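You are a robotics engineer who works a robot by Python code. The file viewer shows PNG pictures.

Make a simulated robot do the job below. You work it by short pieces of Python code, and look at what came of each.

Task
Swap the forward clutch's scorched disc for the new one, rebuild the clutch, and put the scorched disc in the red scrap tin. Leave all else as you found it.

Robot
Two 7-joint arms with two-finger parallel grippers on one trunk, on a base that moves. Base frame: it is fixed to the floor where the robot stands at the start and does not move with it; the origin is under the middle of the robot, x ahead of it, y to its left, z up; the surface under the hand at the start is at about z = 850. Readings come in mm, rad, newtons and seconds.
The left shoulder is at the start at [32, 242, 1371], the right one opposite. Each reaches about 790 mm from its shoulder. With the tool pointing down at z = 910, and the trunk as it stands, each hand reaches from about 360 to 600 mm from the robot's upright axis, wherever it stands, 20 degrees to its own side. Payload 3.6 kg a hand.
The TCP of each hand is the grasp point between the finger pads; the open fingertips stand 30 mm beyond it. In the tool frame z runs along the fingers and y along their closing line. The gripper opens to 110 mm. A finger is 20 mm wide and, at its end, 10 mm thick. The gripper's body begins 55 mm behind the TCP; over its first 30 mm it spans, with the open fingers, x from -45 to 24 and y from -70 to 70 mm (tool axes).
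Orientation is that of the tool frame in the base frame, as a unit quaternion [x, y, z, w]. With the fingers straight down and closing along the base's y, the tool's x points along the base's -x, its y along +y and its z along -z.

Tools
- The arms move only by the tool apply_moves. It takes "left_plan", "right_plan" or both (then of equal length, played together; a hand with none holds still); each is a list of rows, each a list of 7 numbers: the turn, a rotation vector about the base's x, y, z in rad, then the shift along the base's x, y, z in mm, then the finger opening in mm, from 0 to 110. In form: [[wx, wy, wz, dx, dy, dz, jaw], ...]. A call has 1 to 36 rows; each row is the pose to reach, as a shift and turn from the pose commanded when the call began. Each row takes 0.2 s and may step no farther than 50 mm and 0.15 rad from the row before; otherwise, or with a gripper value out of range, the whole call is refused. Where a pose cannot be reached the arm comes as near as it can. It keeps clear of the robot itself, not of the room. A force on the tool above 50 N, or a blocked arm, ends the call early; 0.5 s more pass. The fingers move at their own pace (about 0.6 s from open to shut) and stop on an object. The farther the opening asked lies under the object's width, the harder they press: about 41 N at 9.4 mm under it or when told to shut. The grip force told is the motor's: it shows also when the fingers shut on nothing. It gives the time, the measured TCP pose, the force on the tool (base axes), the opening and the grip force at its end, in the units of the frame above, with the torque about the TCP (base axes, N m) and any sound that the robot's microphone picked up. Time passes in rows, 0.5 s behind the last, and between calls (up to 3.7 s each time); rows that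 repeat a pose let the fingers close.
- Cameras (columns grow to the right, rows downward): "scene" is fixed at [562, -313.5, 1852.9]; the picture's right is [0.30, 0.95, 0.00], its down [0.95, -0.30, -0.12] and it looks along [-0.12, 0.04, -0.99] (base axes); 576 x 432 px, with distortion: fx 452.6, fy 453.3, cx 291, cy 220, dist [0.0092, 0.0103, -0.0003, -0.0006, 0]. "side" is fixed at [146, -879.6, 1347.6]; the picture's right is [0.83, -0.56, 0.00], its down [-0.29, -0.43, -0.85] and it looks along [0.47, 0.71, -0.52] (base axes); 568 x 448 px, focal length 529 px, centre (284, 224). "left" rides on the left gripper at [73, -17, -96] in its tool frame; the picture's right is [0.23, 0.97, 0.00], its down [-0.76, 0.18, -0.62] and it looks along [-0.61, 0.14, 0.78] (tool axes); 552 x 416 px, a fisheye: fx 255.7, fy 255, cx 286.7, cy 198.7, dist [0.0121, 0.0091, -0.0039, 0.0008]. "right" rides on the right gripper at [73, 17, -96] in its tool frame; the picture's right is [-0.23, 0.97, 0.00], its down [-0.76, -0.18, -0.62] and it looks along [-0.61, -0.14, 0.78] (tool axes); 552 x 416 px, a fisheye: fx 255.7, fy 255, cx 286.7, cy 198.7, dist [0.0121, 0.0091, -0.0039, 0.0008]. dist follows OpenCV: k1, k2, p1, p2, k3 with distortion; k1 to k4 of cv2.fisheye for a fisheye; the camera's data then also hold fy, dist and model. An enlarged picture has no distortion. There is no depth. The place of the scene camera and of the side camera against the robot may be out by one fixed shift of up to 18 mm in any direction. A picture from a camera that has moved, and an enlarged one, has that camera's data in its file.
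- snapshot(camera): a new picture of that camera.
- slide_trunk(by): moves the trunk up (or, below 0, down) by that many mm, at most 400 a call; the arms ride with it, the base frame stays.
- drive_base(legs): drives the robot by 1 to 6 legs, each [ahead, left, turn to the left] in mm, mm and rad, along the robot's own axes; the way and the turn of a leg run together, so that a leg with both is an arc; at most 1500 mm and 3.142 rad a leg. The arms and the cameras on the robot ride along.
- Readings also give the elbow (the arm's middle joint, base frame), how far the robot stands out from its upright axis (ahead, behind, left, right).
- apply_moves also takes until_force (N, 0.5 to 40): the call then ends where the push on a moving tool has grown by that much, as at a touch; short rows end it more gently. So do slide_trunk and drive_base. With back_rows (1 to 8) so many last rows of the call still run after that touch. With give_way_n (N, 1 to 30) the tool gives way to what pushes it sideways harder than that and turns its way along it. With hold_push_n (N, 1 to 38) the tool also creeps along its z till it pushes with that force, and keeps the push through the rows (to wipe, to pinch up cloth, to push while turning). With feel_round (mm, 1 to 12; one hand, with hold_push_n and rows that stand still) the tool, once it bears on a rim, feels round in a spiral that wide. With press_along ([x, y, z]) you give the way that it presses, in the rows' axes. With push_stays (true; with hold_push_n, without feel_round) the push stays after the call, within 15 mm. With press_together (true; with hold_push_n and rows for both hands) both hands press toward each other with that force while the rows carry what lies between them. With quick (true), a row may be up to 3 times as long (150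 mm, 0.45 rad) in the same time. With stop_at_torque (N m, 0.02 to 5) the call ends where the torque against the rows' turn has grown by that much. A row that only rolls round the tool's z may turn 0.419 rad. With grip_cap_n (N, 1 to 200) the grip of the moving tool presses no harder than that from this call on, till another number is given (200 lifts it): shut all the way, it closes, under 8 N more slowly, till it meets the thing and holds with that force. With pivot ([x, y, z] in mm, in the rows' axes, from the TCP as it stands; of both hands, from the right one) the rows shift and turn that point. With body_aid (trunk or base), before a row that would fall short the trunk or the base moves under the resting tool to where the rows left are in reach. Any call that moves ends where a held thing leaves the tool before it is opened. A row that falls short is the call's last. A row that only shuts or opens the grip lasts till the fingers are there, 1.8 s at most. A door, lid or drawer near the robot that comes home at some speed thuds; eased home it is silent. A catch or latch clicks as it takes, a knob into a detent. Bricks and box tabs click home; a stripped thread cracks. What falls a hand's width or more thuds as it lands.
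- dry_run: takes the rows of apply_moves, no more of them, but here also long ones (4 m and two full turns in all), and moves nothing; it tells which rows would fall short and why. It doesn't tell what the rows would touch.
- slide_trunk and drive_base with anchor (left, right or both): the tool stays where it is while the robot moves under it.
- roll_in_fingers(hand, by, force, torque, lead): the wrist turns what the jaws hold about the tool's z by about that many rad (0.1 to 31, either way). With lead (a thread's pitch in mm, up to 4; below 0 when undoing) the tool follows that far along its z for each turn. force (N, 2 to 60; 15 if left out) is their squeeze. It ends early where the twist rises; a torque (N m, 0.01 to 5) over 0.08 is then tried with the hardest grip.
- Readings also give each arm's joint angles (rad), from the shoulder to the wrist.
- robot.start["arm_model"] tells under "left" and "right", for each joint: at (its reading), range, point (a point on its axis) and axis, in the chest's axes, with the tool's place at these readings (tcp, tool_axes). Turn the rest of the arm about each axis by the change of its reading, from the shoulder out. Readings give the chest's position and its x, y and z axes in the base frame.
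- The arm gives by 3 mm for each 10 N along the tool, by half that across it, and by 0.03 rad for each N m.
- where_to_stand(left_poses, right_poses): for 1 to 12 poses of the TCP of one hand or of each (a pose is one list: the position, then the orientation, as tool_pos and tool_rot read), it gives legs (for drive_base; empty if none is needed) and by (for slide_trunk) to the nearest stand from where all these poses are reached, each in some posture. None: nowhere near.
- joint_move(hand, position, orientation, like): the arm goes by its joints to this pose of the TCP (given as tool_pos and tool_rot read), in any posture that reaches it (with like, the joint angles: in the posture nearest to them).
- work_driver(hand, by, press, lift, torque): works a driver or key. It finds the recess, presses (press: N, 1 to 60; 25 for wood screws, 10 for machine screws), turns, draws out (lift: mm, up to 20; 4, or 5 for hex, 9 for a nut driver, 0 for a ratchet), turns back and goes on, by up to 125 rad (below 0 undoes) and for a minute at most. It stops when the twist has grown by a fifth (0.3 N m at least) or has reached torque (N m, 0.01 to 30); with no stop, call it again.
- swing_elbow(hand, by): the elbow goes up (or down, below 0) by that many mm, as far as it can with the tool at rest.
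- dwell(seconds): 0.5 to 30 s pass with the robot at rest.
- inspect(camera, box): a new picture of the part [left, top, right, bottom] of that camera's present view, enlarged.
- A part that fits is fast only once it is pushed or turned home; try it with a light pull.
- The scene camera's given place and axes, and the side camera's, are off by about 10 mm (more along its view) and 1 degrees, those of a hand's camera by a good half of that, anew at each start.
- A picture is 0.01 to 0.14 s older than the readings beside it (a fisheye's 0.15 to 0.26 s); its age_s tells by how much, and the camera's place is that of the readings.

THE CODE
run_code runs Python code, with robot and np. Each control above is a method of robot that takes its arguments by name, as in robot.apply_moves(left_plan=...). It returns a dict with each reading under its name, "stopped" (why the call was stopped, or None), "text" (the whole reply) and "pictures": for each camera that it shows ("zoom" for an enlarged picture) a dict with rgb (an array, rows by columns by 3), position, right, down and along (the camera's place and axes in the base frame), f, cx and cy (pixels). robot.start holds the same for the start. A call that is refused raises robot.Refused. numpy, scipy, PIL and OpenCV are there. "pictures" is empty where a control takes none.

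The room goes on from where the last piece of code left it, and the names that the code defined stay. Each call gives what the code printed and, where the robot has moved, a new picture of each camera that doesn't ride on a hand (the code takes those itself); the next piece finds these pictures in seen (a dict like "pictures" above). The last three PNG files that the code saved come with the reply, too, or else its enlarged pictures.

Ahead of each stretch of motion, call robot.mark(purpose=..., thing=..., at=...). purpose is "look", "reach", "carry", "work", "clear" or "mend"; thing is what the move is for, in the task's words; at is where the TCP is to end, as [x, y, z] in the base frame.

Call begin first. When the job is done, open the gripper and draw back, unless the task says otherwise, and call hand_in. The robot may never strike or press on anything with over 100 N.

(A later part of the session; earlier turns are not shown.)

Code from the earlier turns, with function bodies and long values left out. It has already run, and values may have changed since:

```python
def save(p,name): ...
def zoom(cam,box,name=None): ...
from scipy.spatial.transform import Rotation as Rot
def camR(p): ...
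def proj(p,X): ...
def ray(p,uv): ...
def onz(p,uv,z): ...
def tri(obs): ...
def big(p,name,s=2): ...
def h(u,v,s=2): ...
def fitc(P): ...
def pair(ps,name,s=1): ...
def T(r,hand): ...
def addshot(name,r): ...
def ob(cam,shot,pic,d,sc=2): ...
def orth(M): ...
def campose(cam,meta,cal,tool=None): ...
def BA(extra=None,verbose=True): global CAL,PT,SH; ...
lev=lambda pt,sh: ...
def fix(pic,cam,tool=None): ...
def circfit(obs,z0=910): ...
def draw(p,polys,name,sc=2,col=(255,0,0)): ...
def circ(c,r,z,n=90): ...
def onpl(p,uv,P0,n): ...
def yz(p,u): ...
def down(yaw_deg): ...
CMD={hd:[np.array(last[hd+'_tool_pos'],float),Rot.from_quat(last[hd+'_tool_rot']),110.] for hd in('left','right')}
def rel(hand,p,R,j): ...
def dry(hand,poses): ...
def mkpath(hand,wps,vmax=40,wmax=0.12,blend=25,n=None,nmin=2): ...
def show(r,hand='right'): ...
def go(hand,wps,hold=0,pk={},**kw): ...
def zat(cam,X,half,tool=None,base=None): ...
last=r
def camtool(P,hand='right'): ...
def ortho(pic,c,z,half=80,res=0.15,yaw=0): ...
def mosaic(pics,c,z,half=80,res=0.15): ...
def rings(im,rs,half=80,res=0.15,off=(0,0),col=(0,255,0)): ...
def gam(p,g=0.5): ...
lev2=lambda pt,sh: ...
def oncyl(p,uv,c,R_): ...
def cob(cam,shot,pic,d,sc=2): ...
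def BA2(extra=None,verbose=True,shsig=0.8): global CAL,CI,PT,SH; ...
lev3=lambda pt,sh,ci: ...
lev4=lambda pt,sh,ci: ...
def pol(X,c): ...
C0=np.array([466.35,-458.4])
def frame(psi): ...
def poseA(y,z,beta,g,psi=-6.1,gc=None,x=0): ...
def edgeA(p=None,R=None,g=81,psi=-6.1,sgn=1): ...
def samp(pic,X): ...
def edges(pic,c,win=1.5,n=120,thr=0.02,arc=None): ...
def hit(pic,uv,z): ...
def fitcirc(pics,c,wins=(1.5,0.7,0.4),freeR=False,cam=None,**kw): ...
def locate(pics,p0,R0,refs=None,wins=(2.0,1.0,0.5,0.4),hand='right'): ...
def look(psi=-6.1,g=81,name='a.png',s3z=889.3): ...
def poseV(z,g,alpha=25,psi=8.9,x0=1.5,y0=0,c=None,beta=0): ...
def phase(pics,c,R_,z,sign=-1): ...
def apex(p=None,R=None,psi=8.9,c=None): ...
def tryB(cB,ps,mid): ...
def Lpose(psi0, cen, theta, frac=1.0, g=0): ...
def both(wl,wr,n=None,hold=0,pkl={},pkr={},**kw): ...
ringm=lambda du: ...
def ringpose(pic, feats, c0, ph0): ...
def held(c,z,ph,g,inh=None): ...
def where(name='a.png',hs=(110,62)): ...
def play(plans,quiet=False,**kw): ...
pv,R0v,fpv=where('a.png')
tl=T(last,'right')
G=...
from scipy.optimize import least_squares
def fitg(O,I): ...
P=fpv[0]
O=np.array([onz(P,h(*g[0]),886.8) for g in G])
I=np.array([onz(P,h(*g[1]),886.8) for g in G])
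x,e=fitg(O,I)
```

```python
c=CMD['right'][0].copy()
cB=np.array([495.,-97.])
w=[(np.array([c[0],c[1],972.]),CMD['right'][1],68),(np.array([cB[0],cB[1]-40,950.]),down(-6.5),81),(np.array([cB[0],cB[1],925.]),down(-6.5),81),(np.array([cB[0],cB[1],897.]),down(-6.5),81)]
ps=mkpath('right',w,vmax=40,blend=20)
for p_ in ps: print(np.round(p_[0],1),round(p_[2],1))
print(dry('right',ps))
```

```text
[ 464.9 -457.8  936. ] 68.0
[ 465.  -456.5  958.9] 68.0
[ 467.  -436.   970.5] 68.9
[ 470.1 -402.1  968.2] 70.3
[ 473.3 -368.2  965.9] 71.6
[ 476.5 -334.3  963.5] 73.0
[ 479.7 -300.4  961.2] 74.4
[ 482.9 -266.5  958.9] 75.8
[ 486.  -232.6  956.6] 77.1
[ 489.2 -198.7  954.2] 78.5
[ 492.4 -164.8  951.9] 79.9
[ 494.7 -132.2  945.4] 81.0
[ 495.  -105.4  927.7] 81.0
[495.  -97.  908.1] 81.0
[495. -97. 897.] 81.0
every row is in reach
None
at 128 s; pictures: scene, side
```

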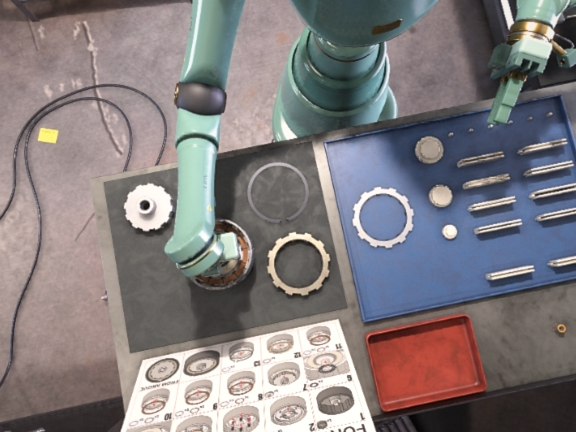

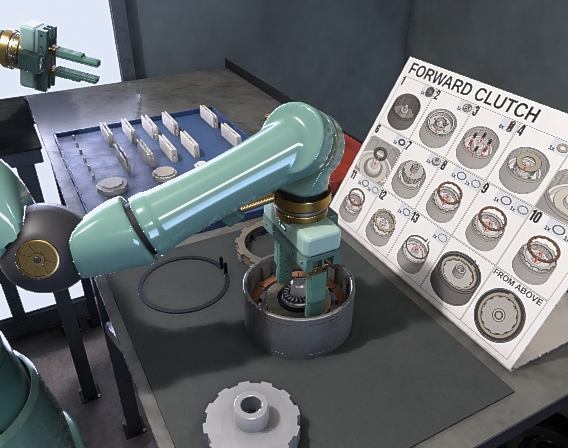

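```python
ps=[(p_[0],p_[1],68 if i<3 else 81) for i,p_ in enumerate(ps)]
robot.mark(purpose='reach',thing='steel plate lying on the scorched disc',at=[495,-97,886])
r=play({'right':ps})
```

```text
t 132.3 right pos [496.3 -98.4 896.6] err [ 1.3 -1.4 -0.4] [ 0.    0.   -0.15] F [-0.5, 0.0, 0.7] M [0.0, 0.01, -0.01] gap 81.3 gf 0.0 STOP: None []
at 132 s; pictures: scene, side
```

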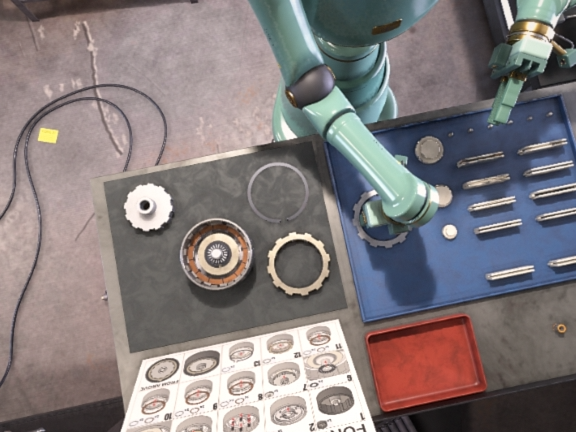

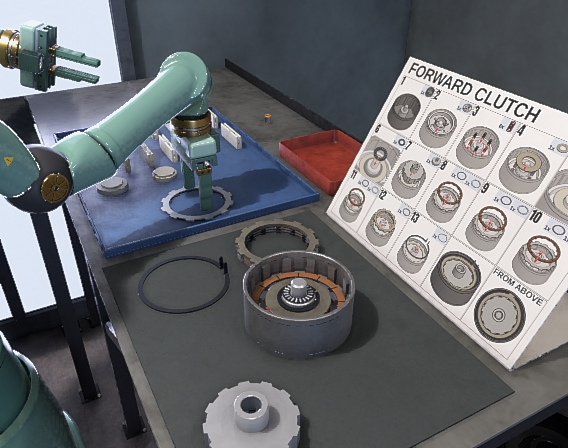

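```python
tl=T(last,'right')
a=zat('right',np.array([495,-97,858.]),135,tool=tl)
ct=camtool(a); print(ct[0], tl[0])
fa=fix(a,'right',ct)
big(gam(fa,0.8),'a.png')
f=fitcirc([fa],[495,-97,859,52.25],freeR=True); print(f)
f=fitcirc([fa],[495,-97,859,52.25]); print(f)
```

```text
[495.93391062 -98.04651098 895.4395022 ] [496.3 -98.4 896.6]
(array([494.01988631, -96.83555254, 859.        ,  51.92327407]), 24, 0.02763127312755742)
(array([494.47417291, -96.87235815, 859.        ,  52.25      ]), 12, 0.011793493576085723)
at 132 s; pictures: a.png
```

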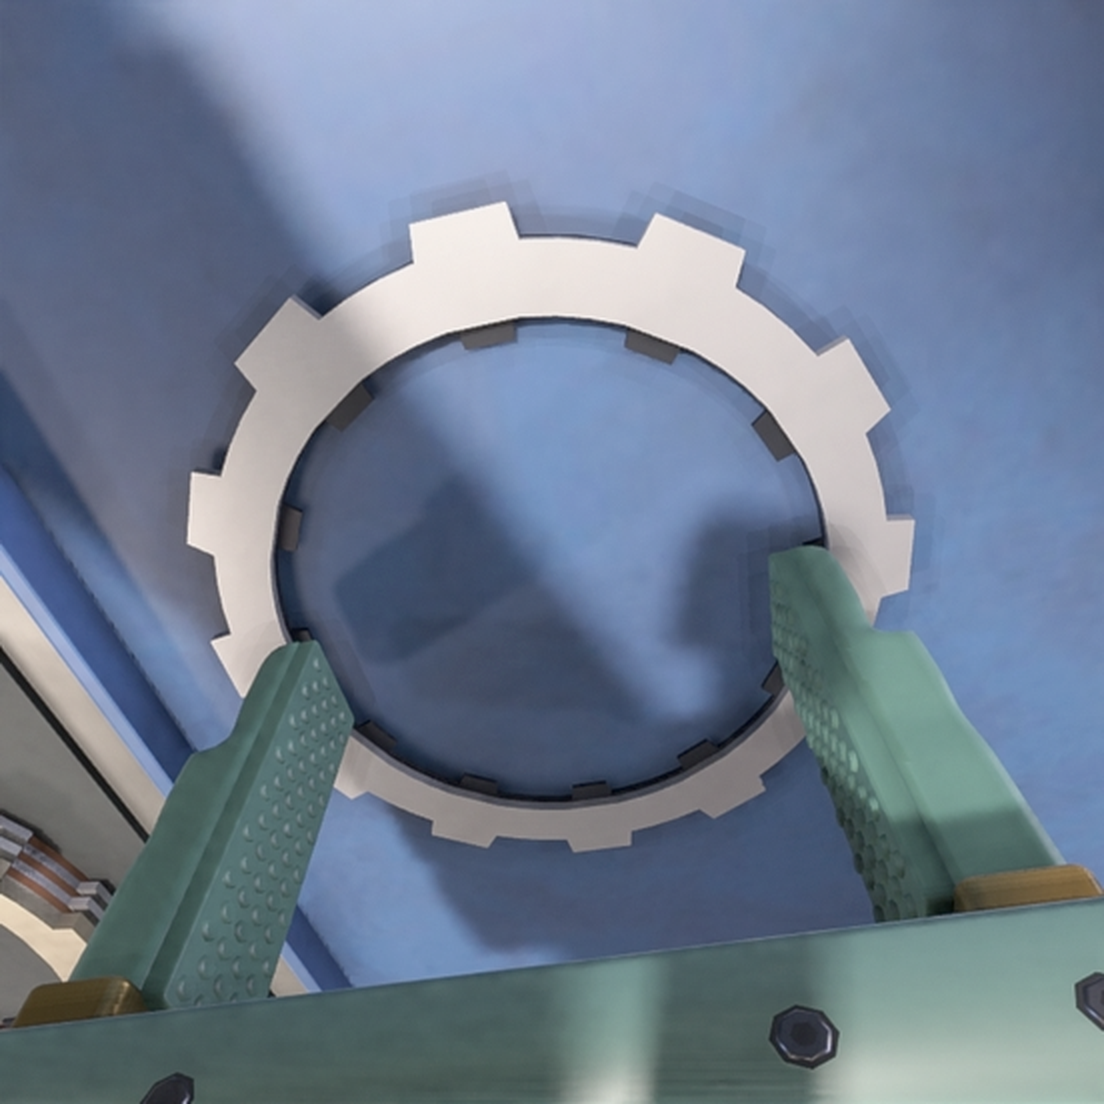

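```python
L=[((410,224),(506,202)),((657,213),(745,251)),((849,339),(890,410)),((914,520),(909,591)),((292,297),(235,363)),((191,472),(188,540)),((432,835),(490,849)),((572,852),(631,845)),((718,817),(764,788))]
def fitlug(P,L,c0,z,ph0):
    X=np.array([[onz(P,h(*u),z) for u in l] for l in L])
    mid=X.mean(1)
    def f(x):
        out=[]
        for p in mid:
            a=np.degrees(np.arctan2(p[1]-x[1],p[0]-x[0])); k=np.round((a-x[2])/30); aa=np.radians(x[2]+30*k)
            out+= [p[0]-x[0]-x[3]*np.cos(aa),p[1]-x[1]-x[3]*np.sin(aa)]
        return out
    s=least_squares(f,[c0[0],c0[1],ph0,66.5],loss='cauchy',f_scale=0.3)
    return np.round(s.x,2),round(np.abs(s.fun).mean(),2),np.round(np.linalg.norm(X[:,0]-X[:,1],axis=1),1)
for z in (857,858,859): print(z,fitlug(fa,L,(495,-97),z,-6))
Ipts=[(560,316),(700,354),(790,440),(822,530),(440,331),(340,402),(284,505),(273,575),(450,786),(560,802),(660,790),(740,748)]
for z in (857,858,859):
    X=np.array([onz(fa,h(*u),z) for u in Ipts])
    s=least_squares(lambda x:np.hypot(X[:,0]-x[0],X[:,1]-x[1])-x[2],[495,-97,52]); print(z,np.round(s.x,2),np.round(s.fun,1))
Tt=[((466,349),(513,342)),((625,347),(672,363)),((751,423),(782,461)),((333,431),(371,396)),((301,514),(296,548)),((464,773),(501,782)),((574,785),(606,781)),((678,757),(706,739))]
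print('teeth',fitlug(fa,Tt,(495,-97),855,-6))
print(np.degrees(Rot.from_matrix(ct[1]).as_euler('zyx')))
```

```text
857 (array([495.2 , -97.03,  -8.02,  67.32]), np.float64(0.14), array([14.1, 14. , 14. , 14.6, 14.4, 13.3, 14.7, 14.6, 13.2]))
858 (array([494.63, -96.82,  -8.02,  66.82]), np.float64(0.14), array([14. , 13.9, 13.9, 14.5, 14.3, 13.2, 14.6, 14.5, 13.1]))
859 (array([494.06, -96.62,  -8.01,  66.31]), np.float64(0.14), array([13.9, 13.7, 13.8, 14.3, 14.2, 13.1, 14.5, 14.4, 13. ]))
857 [494.66 -96.47  52.22] [-0.1 -0.1 -0.4 -0.8  0.6  0.1 -0.2  0.6 -0.7 -1.3  0.9  1.5]
858 [494.09 -96.27  51.83] [-0.1 -0.1 -0.4 -0.8  0.6  0.1 -0.2  0.6 -0.7 -1.3  0.9  1.4]
859 [493.53 -96.07  51.44] [-0.1 -0.1 -0.4 -0.8  0.6  0.1 -0.2  0.6 -0.7 -1.2  0.9  1.4]
teeth (array([491.84, -83.22,   7.41,  54.  ]), np.float64(5.08), array([7.5, 8. , 9. , 9.2, 7.1, 8.8, 7.5, 7.7]))
[-1.73335453e+02 -1.64796048e-01  1.79914498e+02]
at 132 s; pictures: none, as the robot has not moved
```

```python
c=CMD['right'][0].copy(); Ry=down(-7.8)
tg=c+np.array([-1.3,1.3,0])
ps=[(tg+[0,0,-dz],Ry,81) for dz in (2.5,5,7,8.2,9.2,10,10.8,11.6,12.4)]
r=play({'right':ps},until_force=2.5)
print(r['text'][:300])
print(CMD['right'][0])
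```

```text
t 134.7 right pos [495.9 -97.5 887.2] err [ 2.2 -1.8  0. ] [0.01 0.11 0.23] F [-0.3, 0.2, 1.4] M [-0.01, 0.0, -0.03] gap 81.2 gf 0.1 STOP: stopped in row 9 (right hand): the force on the tool changed by as much as was asked; the commanded pose now lies on the row's line, as far along as the tool got []
t: 134.7
left_tool_pos: [387.7, 115.1, 1073.1]
left_tool_rot: [0.705, 0.36, 0.275, 0.546]
left_ft_force: [0.3, 0.1, 0.0]
left_moment: [0.02, 0.0, 0.01]
left_finger_gap: 19.6
left_finger_force: 0.0
left_joint angles: [1.424, 1.028, -2.056, 2.512, -0.227, -1.098, 0.463]
left_elbow: [225.5, 495.3, 1217
[493.7 -95.7 887.2]
at 135 s; pictures: scene, side
```

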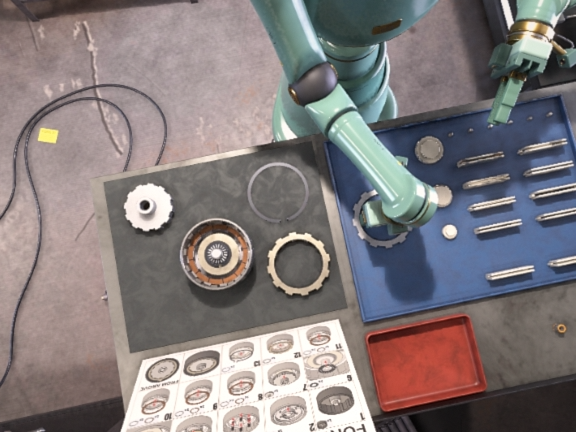

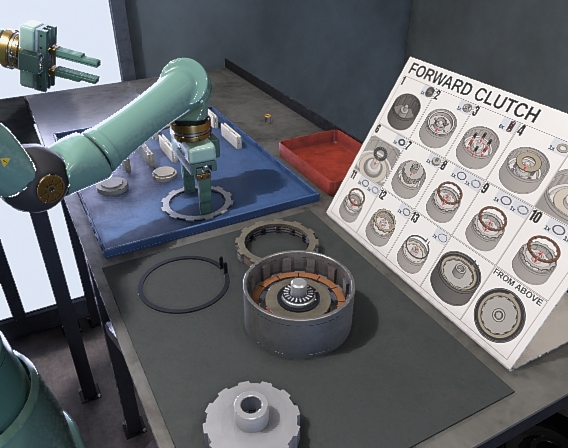

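```python
tl=T(last,'right')
a=zat('right',np.array([495,-97,858.]),120,tool=tl)
ct=camtool(a); print(ct[0], tl[0])
fa=fix(a,'right',ct)
big(gam(fa,0.8),'a.png')
z=zat('side',np.array([495,-97,860.]),45); big(z,'b.png')
```

```text
[495.67162851 -97.20999228 885.44229651] [495.9 -97.5 887.2]
at 135 s; pictures: a.png, b.png
```

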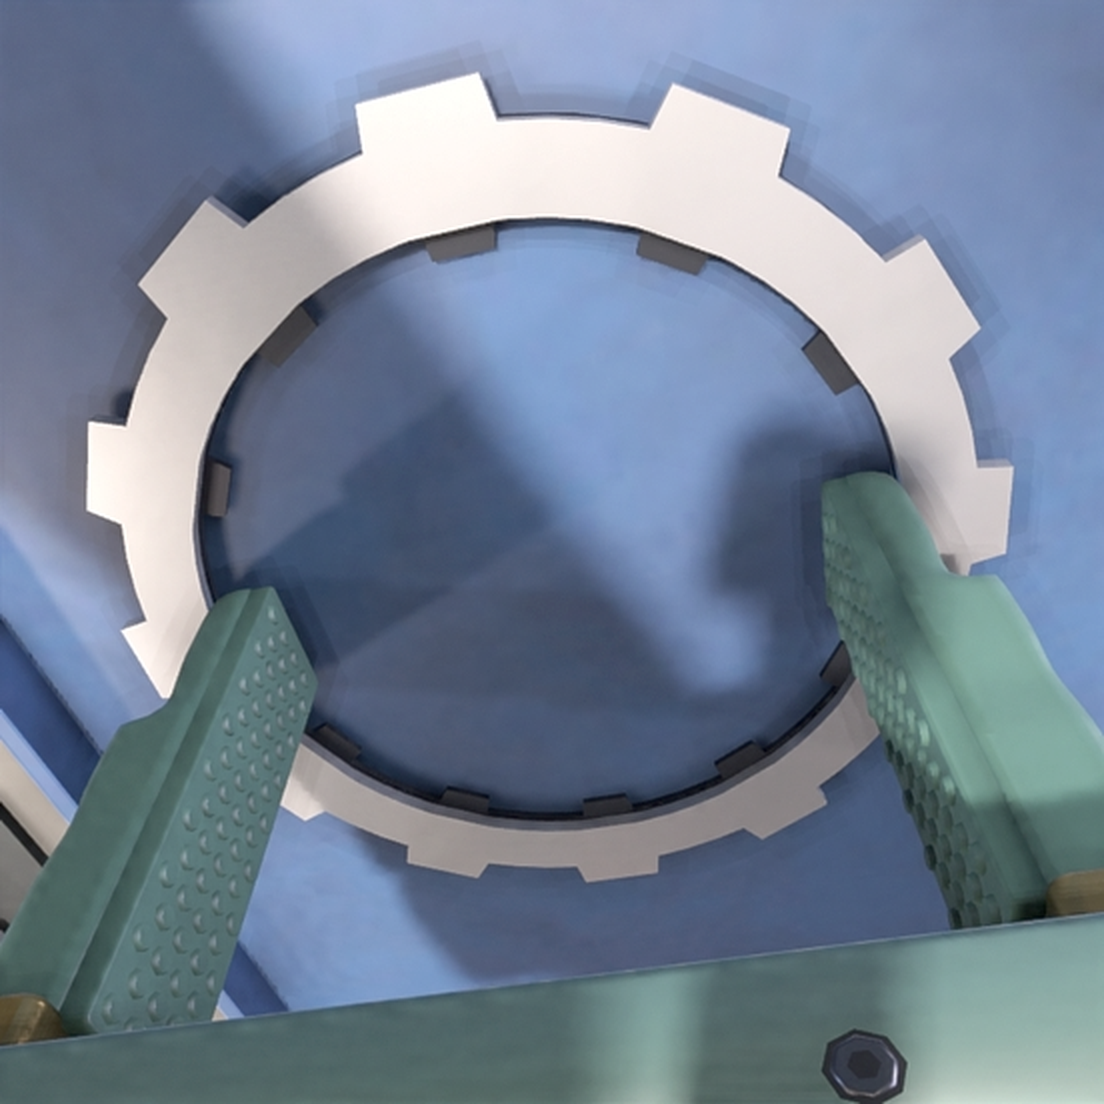

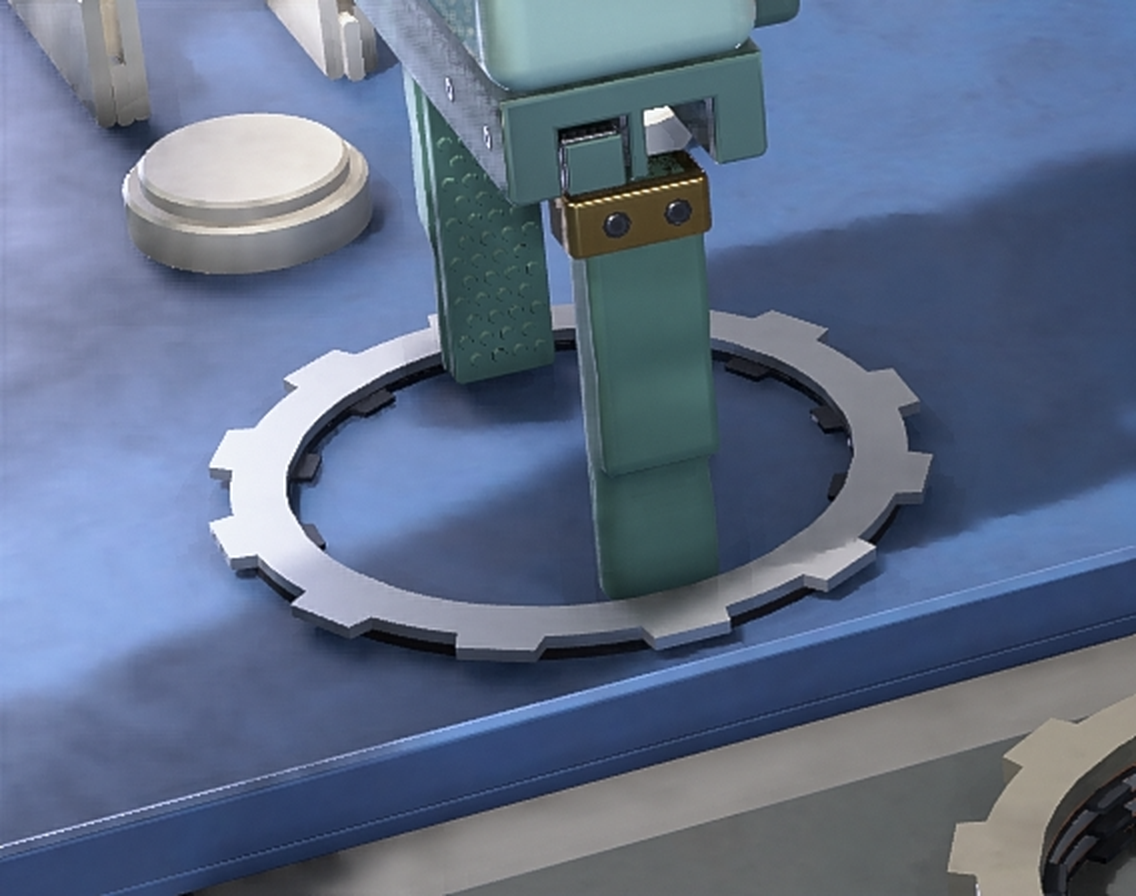

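```python
L=[((357,106),(478,73)),((673,84),(790,129)),((924,236),(980,328)),((1013,467),(1005,554)),((208,198),(138,284)),((89,421),(87,511)),((408,863),(481,878)),((586,883),(657,873)),((762,839),(826,803))]
for z in (857,858,859): print(z,fitlug(fa,L,(495,-97),z,-6)[:2])
c=CMD['right'][0].copy(); Ry=CMD['right'][1]
r=play({'right':[(c,Ry,88),(c,Ry,88),(c,Ry,88)]})
```

```text
857 (array([495.03, -97.26,  -7.9 ,  67.05]), np.float64(0.11))
858 (array([494.42, -97.02,  -7.9 ,  66.5 ]), np.float64(0.11))
859 (array([493.81, -96.78,  -7.9 ,  65.96]), np.float64(0.1))
t 135.6 right pos [495.5 -97.2 887.3] err [ 1.8 -1.5  0.1] [0.01 0.11 0.23] F [1.2, -1.7, 1.4] M [0.01, -0.04, -0.04] gap 85.2 gf 0.0 STOP: None []
at 136 s; pictures: scene, side
```

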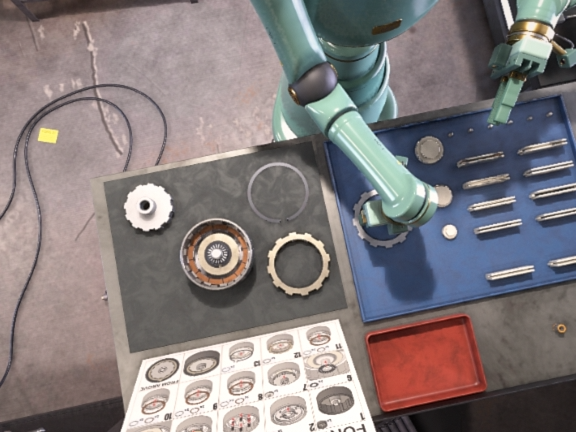

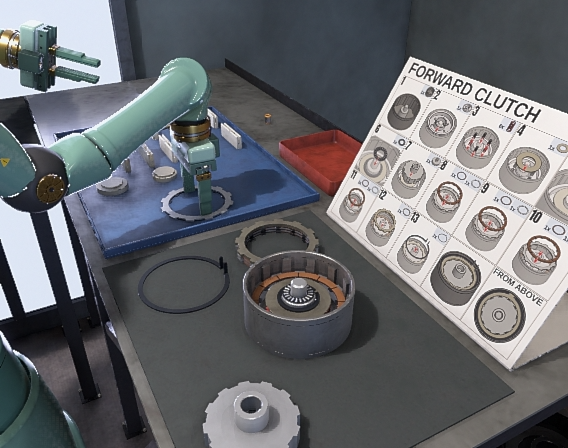

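```python
robot.mark(purpose='carry',thing='steel plate back into the drum',at=[466,-458,921])
c=CMD['right'][0].copy(); Ry=CMD['right'][1]
r=play({'right':[(c+[0,0,dz],Ry,88) for dz in (1.5,4,8,13,17)]})
```

```text
t 136.9 right pos [496.  -95.7 901.9] err [ 2.3  0.  -2.3] [0.01 0.11 0.23] F [-0.6, -0.5, -1.8] M [-0.01, 0.01, 0.0] gap 85.2 gf 0.0 STOP: None []
at 137 s; pictures: scene, side
```

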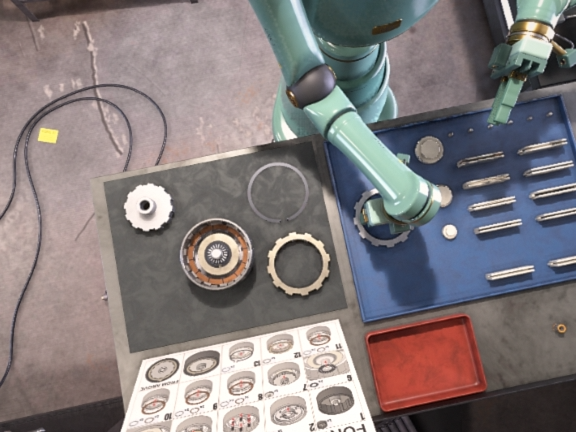

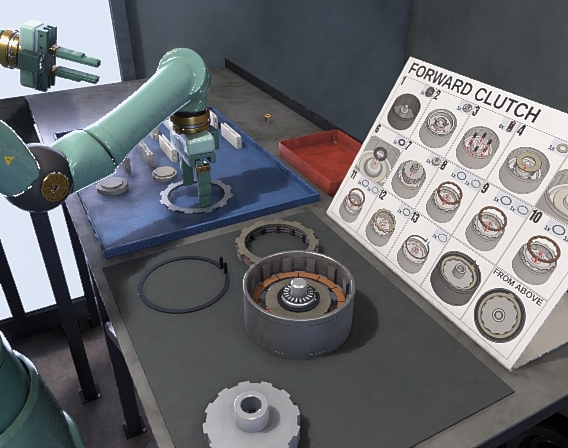

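```python
tl=T(last,'right')
a=zat('right',np.array([495,-97,875.]),120,tool=tl)
ct=camtool(a); print(ct[0], tl[0])
fa=fix(a,'right',ct)
big(gam(fa,0.8),'a.png')
z=zat('side',np.array([495,-97,868.]),45); big(z,'b.png')
```

```text
[495.28318498 -97.49975485 902.688419  ] [496.  -95.7 901.9]
at 137 s; pictures: a.png, b.png
```

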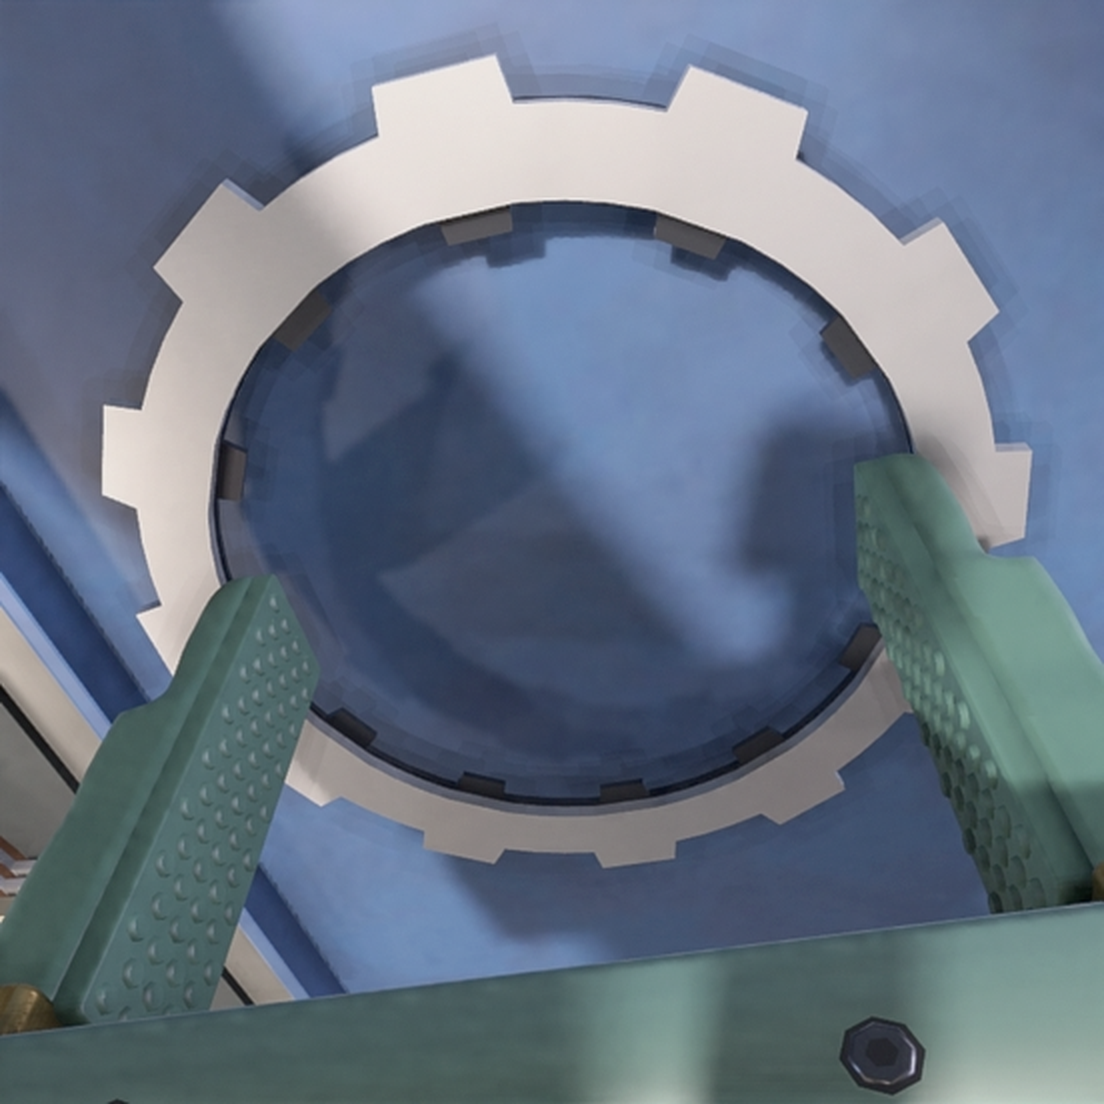

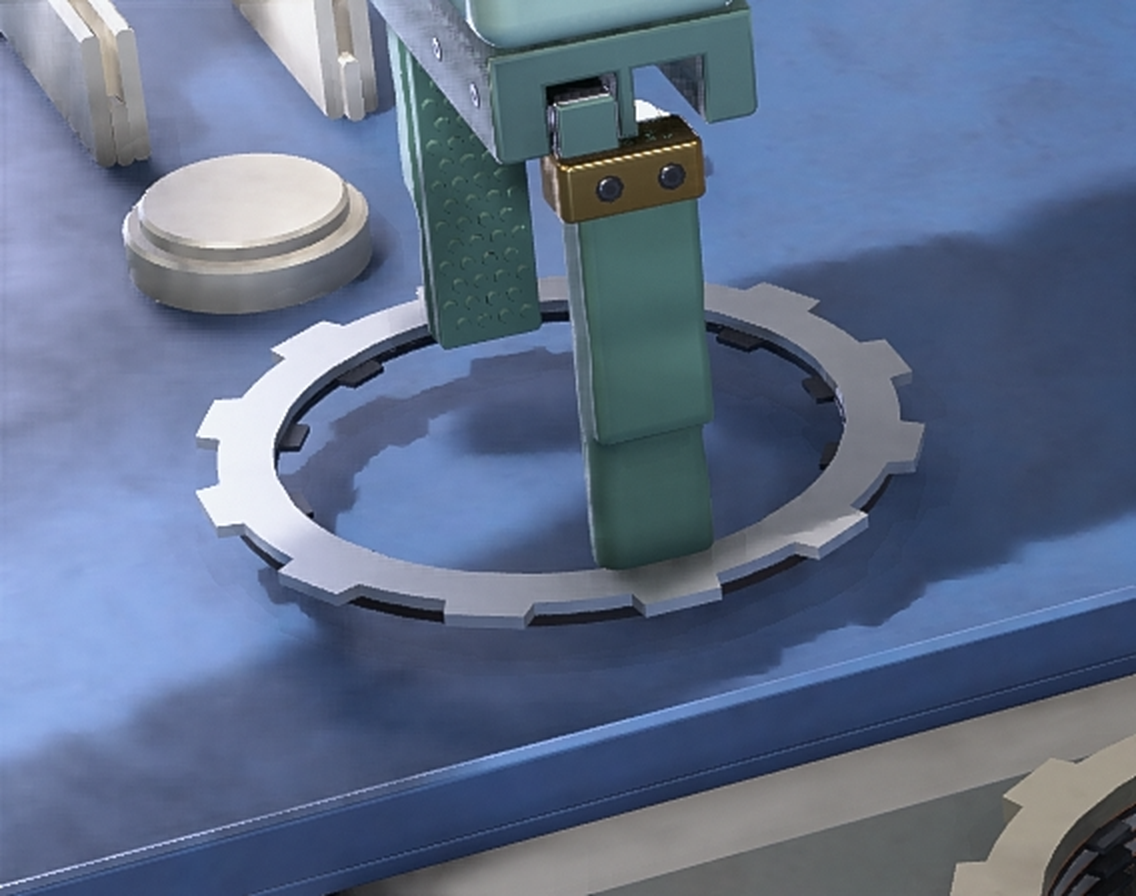

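```python
robot.mark(purpose='mend',thing='steel plate: set down and regrip without the scorched disc',at=[495,-97,887])
c=CMD['right'][0].copy(); Ry=CMD['right'][1]
r=play({'right':[(c+[0,0,-dz],Ry,88) for dz in (4,9,12.5,14.5,15.8,16.8,17.6,18.4,19.2,20)]},until_force=2.5)
print(CMD['right'][0])
```

```text
t 139.2 right pos [495.8 -95.8 885.5] err [ 2.1 -0.1  0. ] [0.01 0.11 0.23] F [-0.7, -0.8, 1.8] M [0.01, -0.03, 0.03] gap 85.2 gf 0.0 STOP: stopped in row 9 (right hand): the force on the tool changed by as much as was asked; the commanded pose now lies on the row's line, as far along as the tool got []
[493.7 -95.7 885.5]
at 139 s; pictures: scene, side
```

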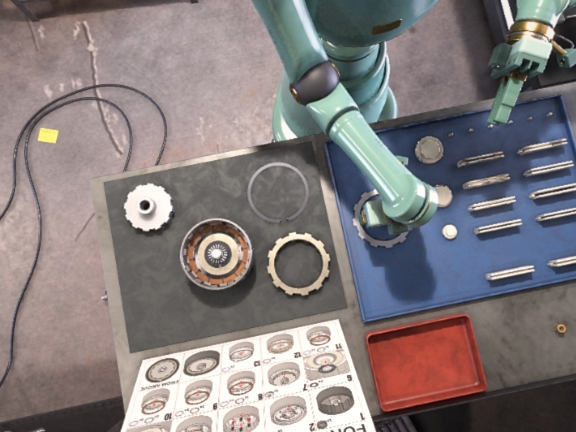

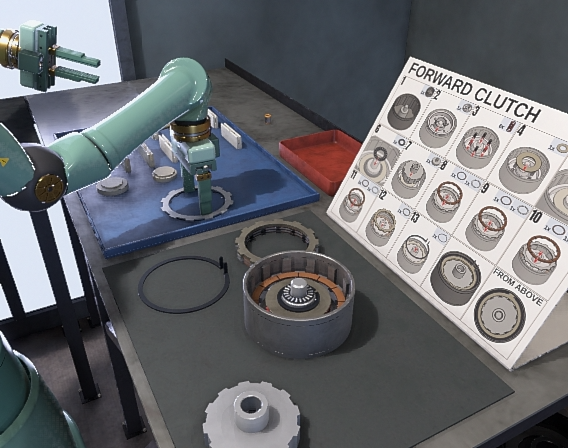

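```python
c=CMD['right'][0].copy(); Ry=CMD['right'][1]
Rr=Ry*Rot.from_euler('x',0.8,degrees=True)
r=play({'right':[(c,Ry,81),(c+[0,0,0.4],Rr,81),(c+[0,0,0.4],Rr,81)]})
```

```text
t 140.2 right pos [495.8 -95.6 887.7] err [2.1 0.1 1.8] [ 0.21 -0.3   0.23] F [0.5, -0.2, -0.5] M [-0.01, -0.01, -0.01] gap 81.3 gf 0.1 STOP: None []
at 140 s; pictures: scene, side
```

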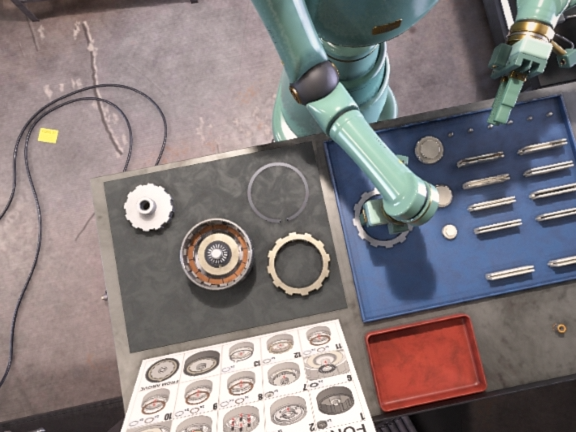

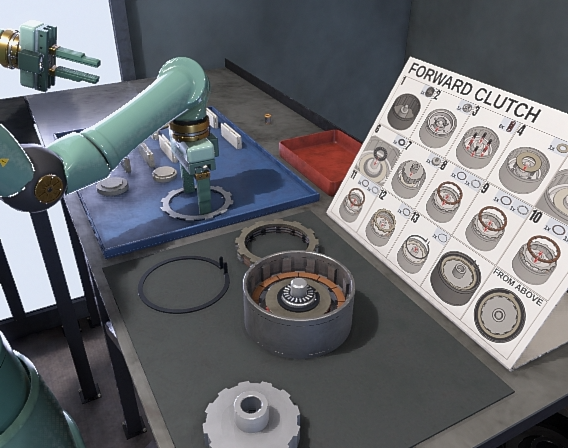

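```python
tl=T(last,'right')
a=zat('right',np.array([495,-97,858.]),120,tool=tl)
ct=camtool(a); print(ct[0], tl[0]); print(np.degrees((Ry.inv()*Rot.from_matrix(ct[1])).as_rotvec()),np.degrees((Ry.inv()*Rot.from_matrix(tl[1])).as_rotvec()))
fa=fix(a,'right',ct)
big(gam(fa,0.8),'a.png')
z=zat('side',np.array([495,-97,860.]),45); big(z,'b.png')
```

```text
[494.64898143 -95.74490356 887.08399993] [495.8 -95.6 887.7]
[ 0.59957043 -0.23832539 -0.21868277] [ 0.55593798 -0.26757172 -0.23281725]
at 140 s; pictures: a.png, b.png
```

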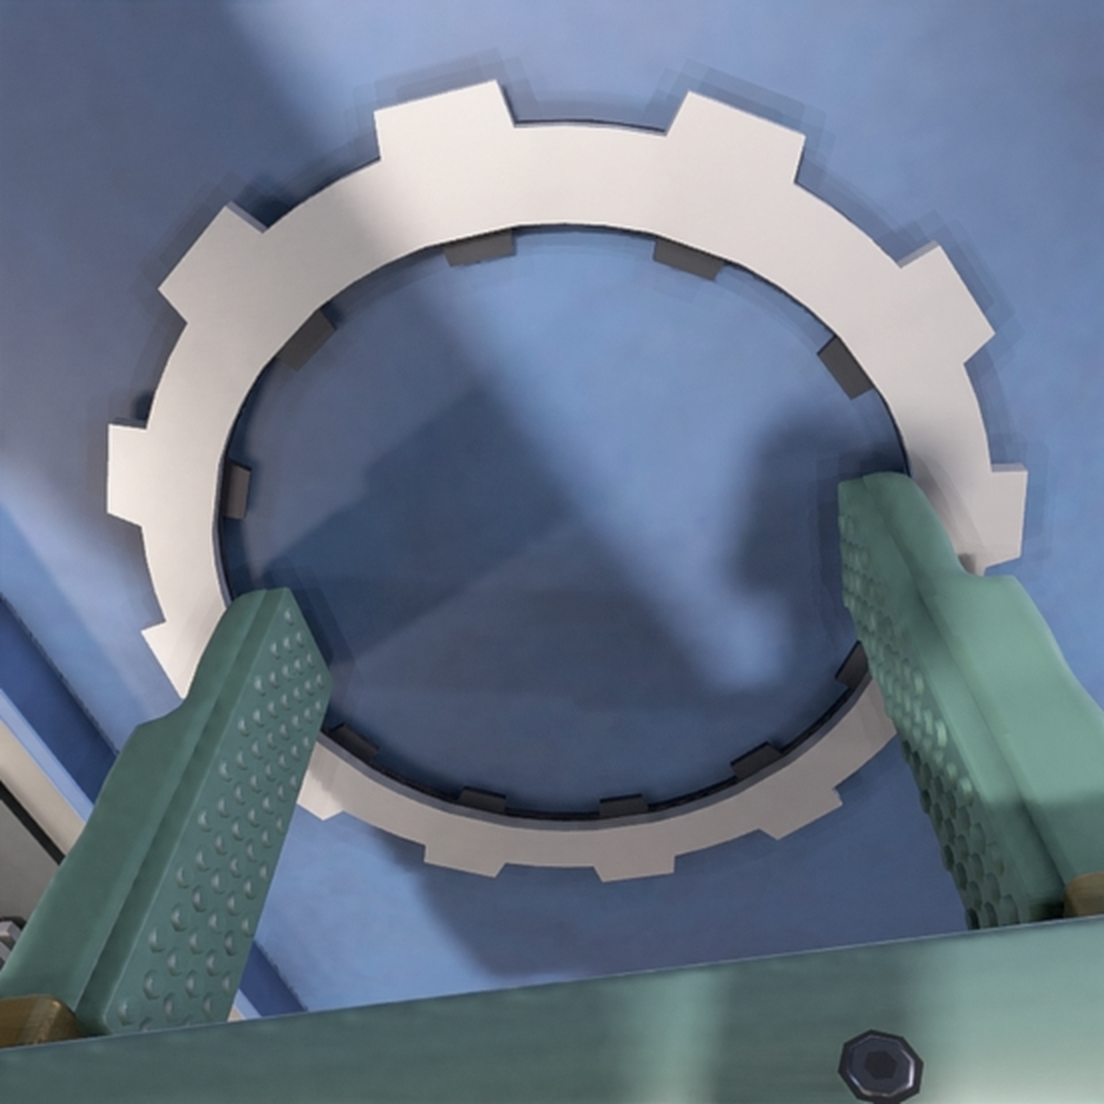

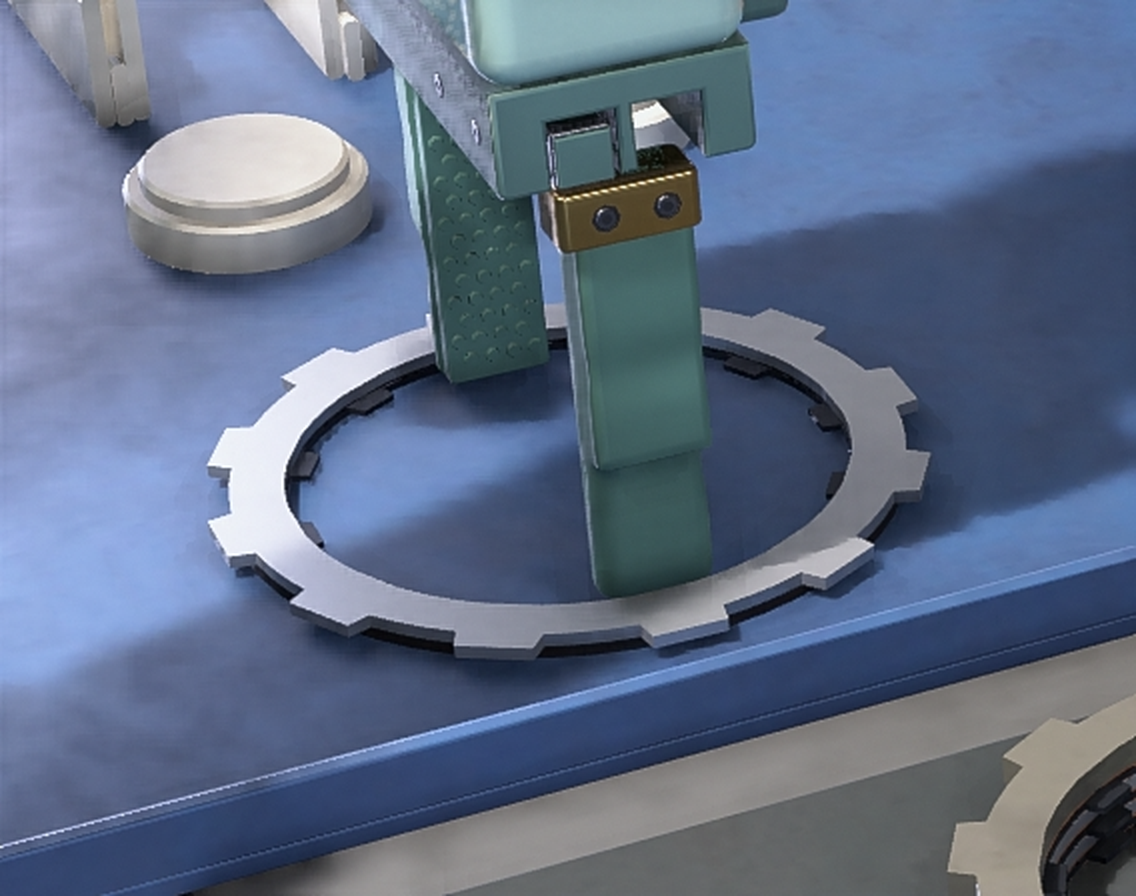

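```python
L=[((374,114),(496,80)),((689,91),(805,137)),((938,243),(994,334)),((1027,471),(1020,558)),((227,205),(158,290)),((109,424),(107,513)),((425,862),(496,877)),((603,882),(674,873)),((778,839),(842,803))]
res=[(z,fitlug(fa,L,(495,-97),z,-6)[0]) for z in (858,859,860)]
for q in res: print(q)
zs=np.interp(-66.7,[-q[1][3] for q in res],[q[0] for q in res]); print('top',zs,'below TCP',ct[0][2]-zs)
for sy in (-1,1):
    tip=ct[0]+ct[1]@np.array([0,sy*51,30]); print(sy,np.round(tip,2),'depth',round(zs-tip[2],2))
```

```text
(858, array([494.88, -96.37,  -7.85,  67.11]))
(859, array([494.26, -96.12,  -7.85,  66.57]))
(860, array([493.64, -95.86,  -7.85,  66.02]))
top 858.7592592592592 below TCP 28.324740666054595
-1 [ 488.   -146.62  857.62] depth 1.14
1 [501.46 -45.52 856.55] depth 2.21
at 140 s; pictures: none, as the robot has not moved
```

```python
c=CMD['right'][0].copy()
r=play({'right':[(c,Rr,88)]*3})
if 83.5<r['right_finger_gap']<86.8:
    robot.mark(purpose='carry',thing='steel plate back into the drum',at=[466,-458,921])
    r=play({'right':[(c+[0,0,dz],Rr,88) for dz in (1.5,4,8,13,17)]})
```

```text
t 141.4 right pos [496.1 -95.7 887.6] err [2.4 0.  1.7] [ 0.32 -0.3   0.23] F [-0.1, -0.1, 1.2] M [0.07, -0.01, 0.03] gap 85.2 gf 0.2 STOP: None []
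t 143.0 right pos [495.8 -96.7 903.9] err [ 2.1 -1.   1. ] [ 0.21 -0.3   0.23] F [-0.3, 0.4, -1.6] M [-0.01, -0.01, -0.01] gap 85.2 gf 0.1 STOP: None []
at 143 s; pictures: scene, side
```

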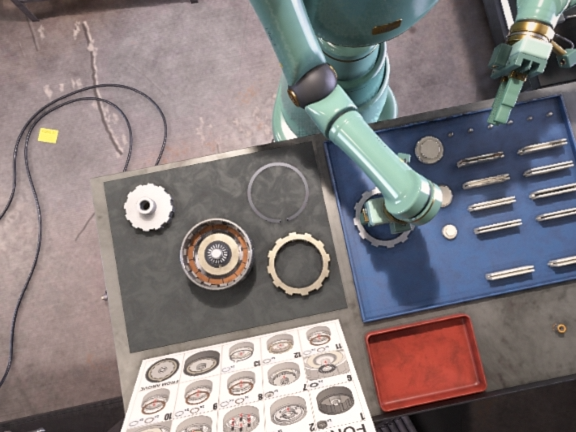

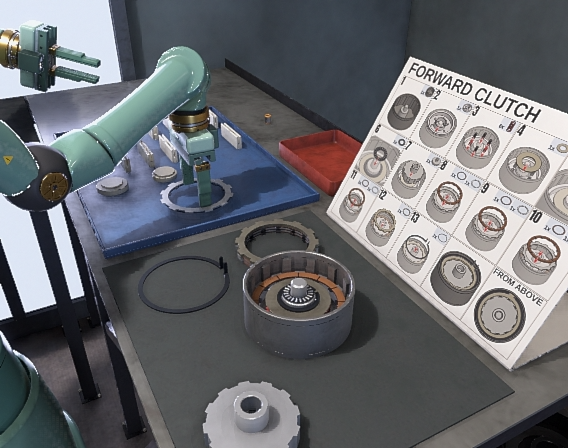

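```python
tl=T(last,'right')
a=zat('right',np.array([495,-97,875.]),120,tool=tl)
ct=camtool(a); print(ct[0], tl[0])
fa=fix(a,'right',ct)
big(gam(fa,0.8),'a.png')
z=zat('side',np.array([495,-97,868.]),45); big(z,'b.png')
```

```text
[493.46067492 -96.5170548  903.01149173] [495.8 -96.7 903.9]
at 143 s; pictures: a.png, b.png
```

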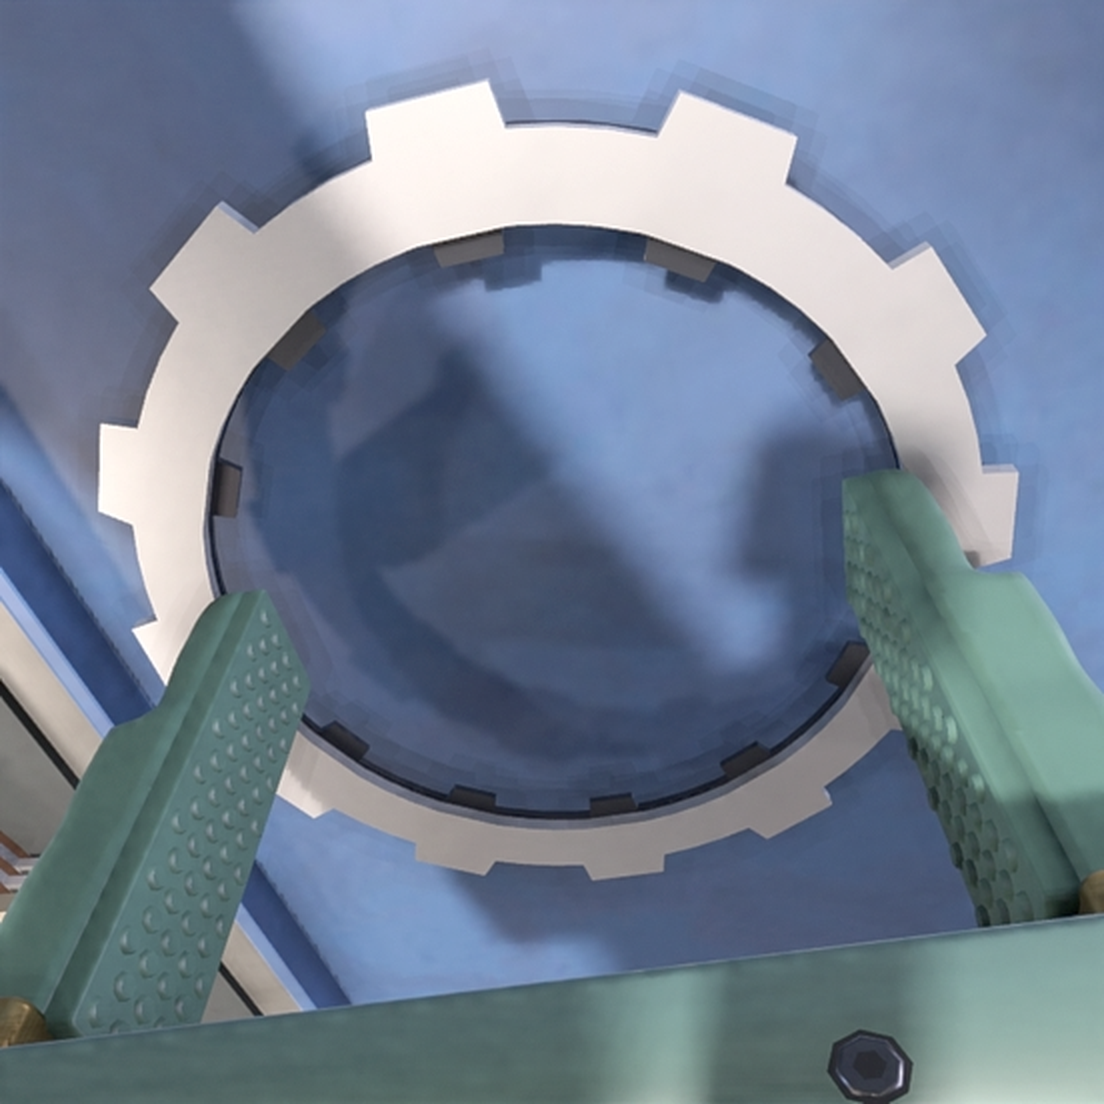

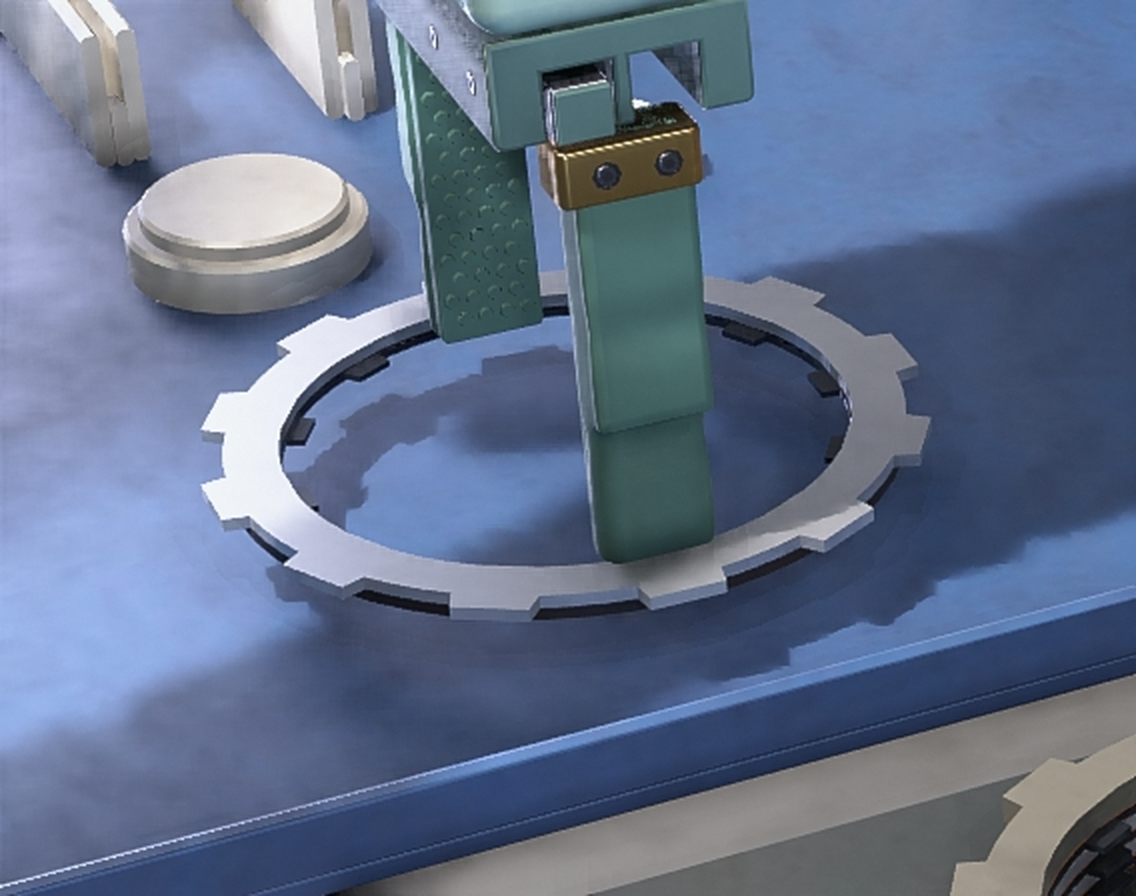

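```python
tl=T(last,'right')
out=[]
for sy in (-1,1):
    X=ct[0]+ct[1]@np.array([10,sy*50,30])
    a=zat('right',X,22,tool=tl); out.append(gam(a,0.6))
big(out[0],'a.png'); big(out[1],'b.png')
l=robot.snapshot(camera='left')['pictures']['left']; big(l,'c.png')
```

```text
at 143 s; pictures: a.png, b.png, c.png
```

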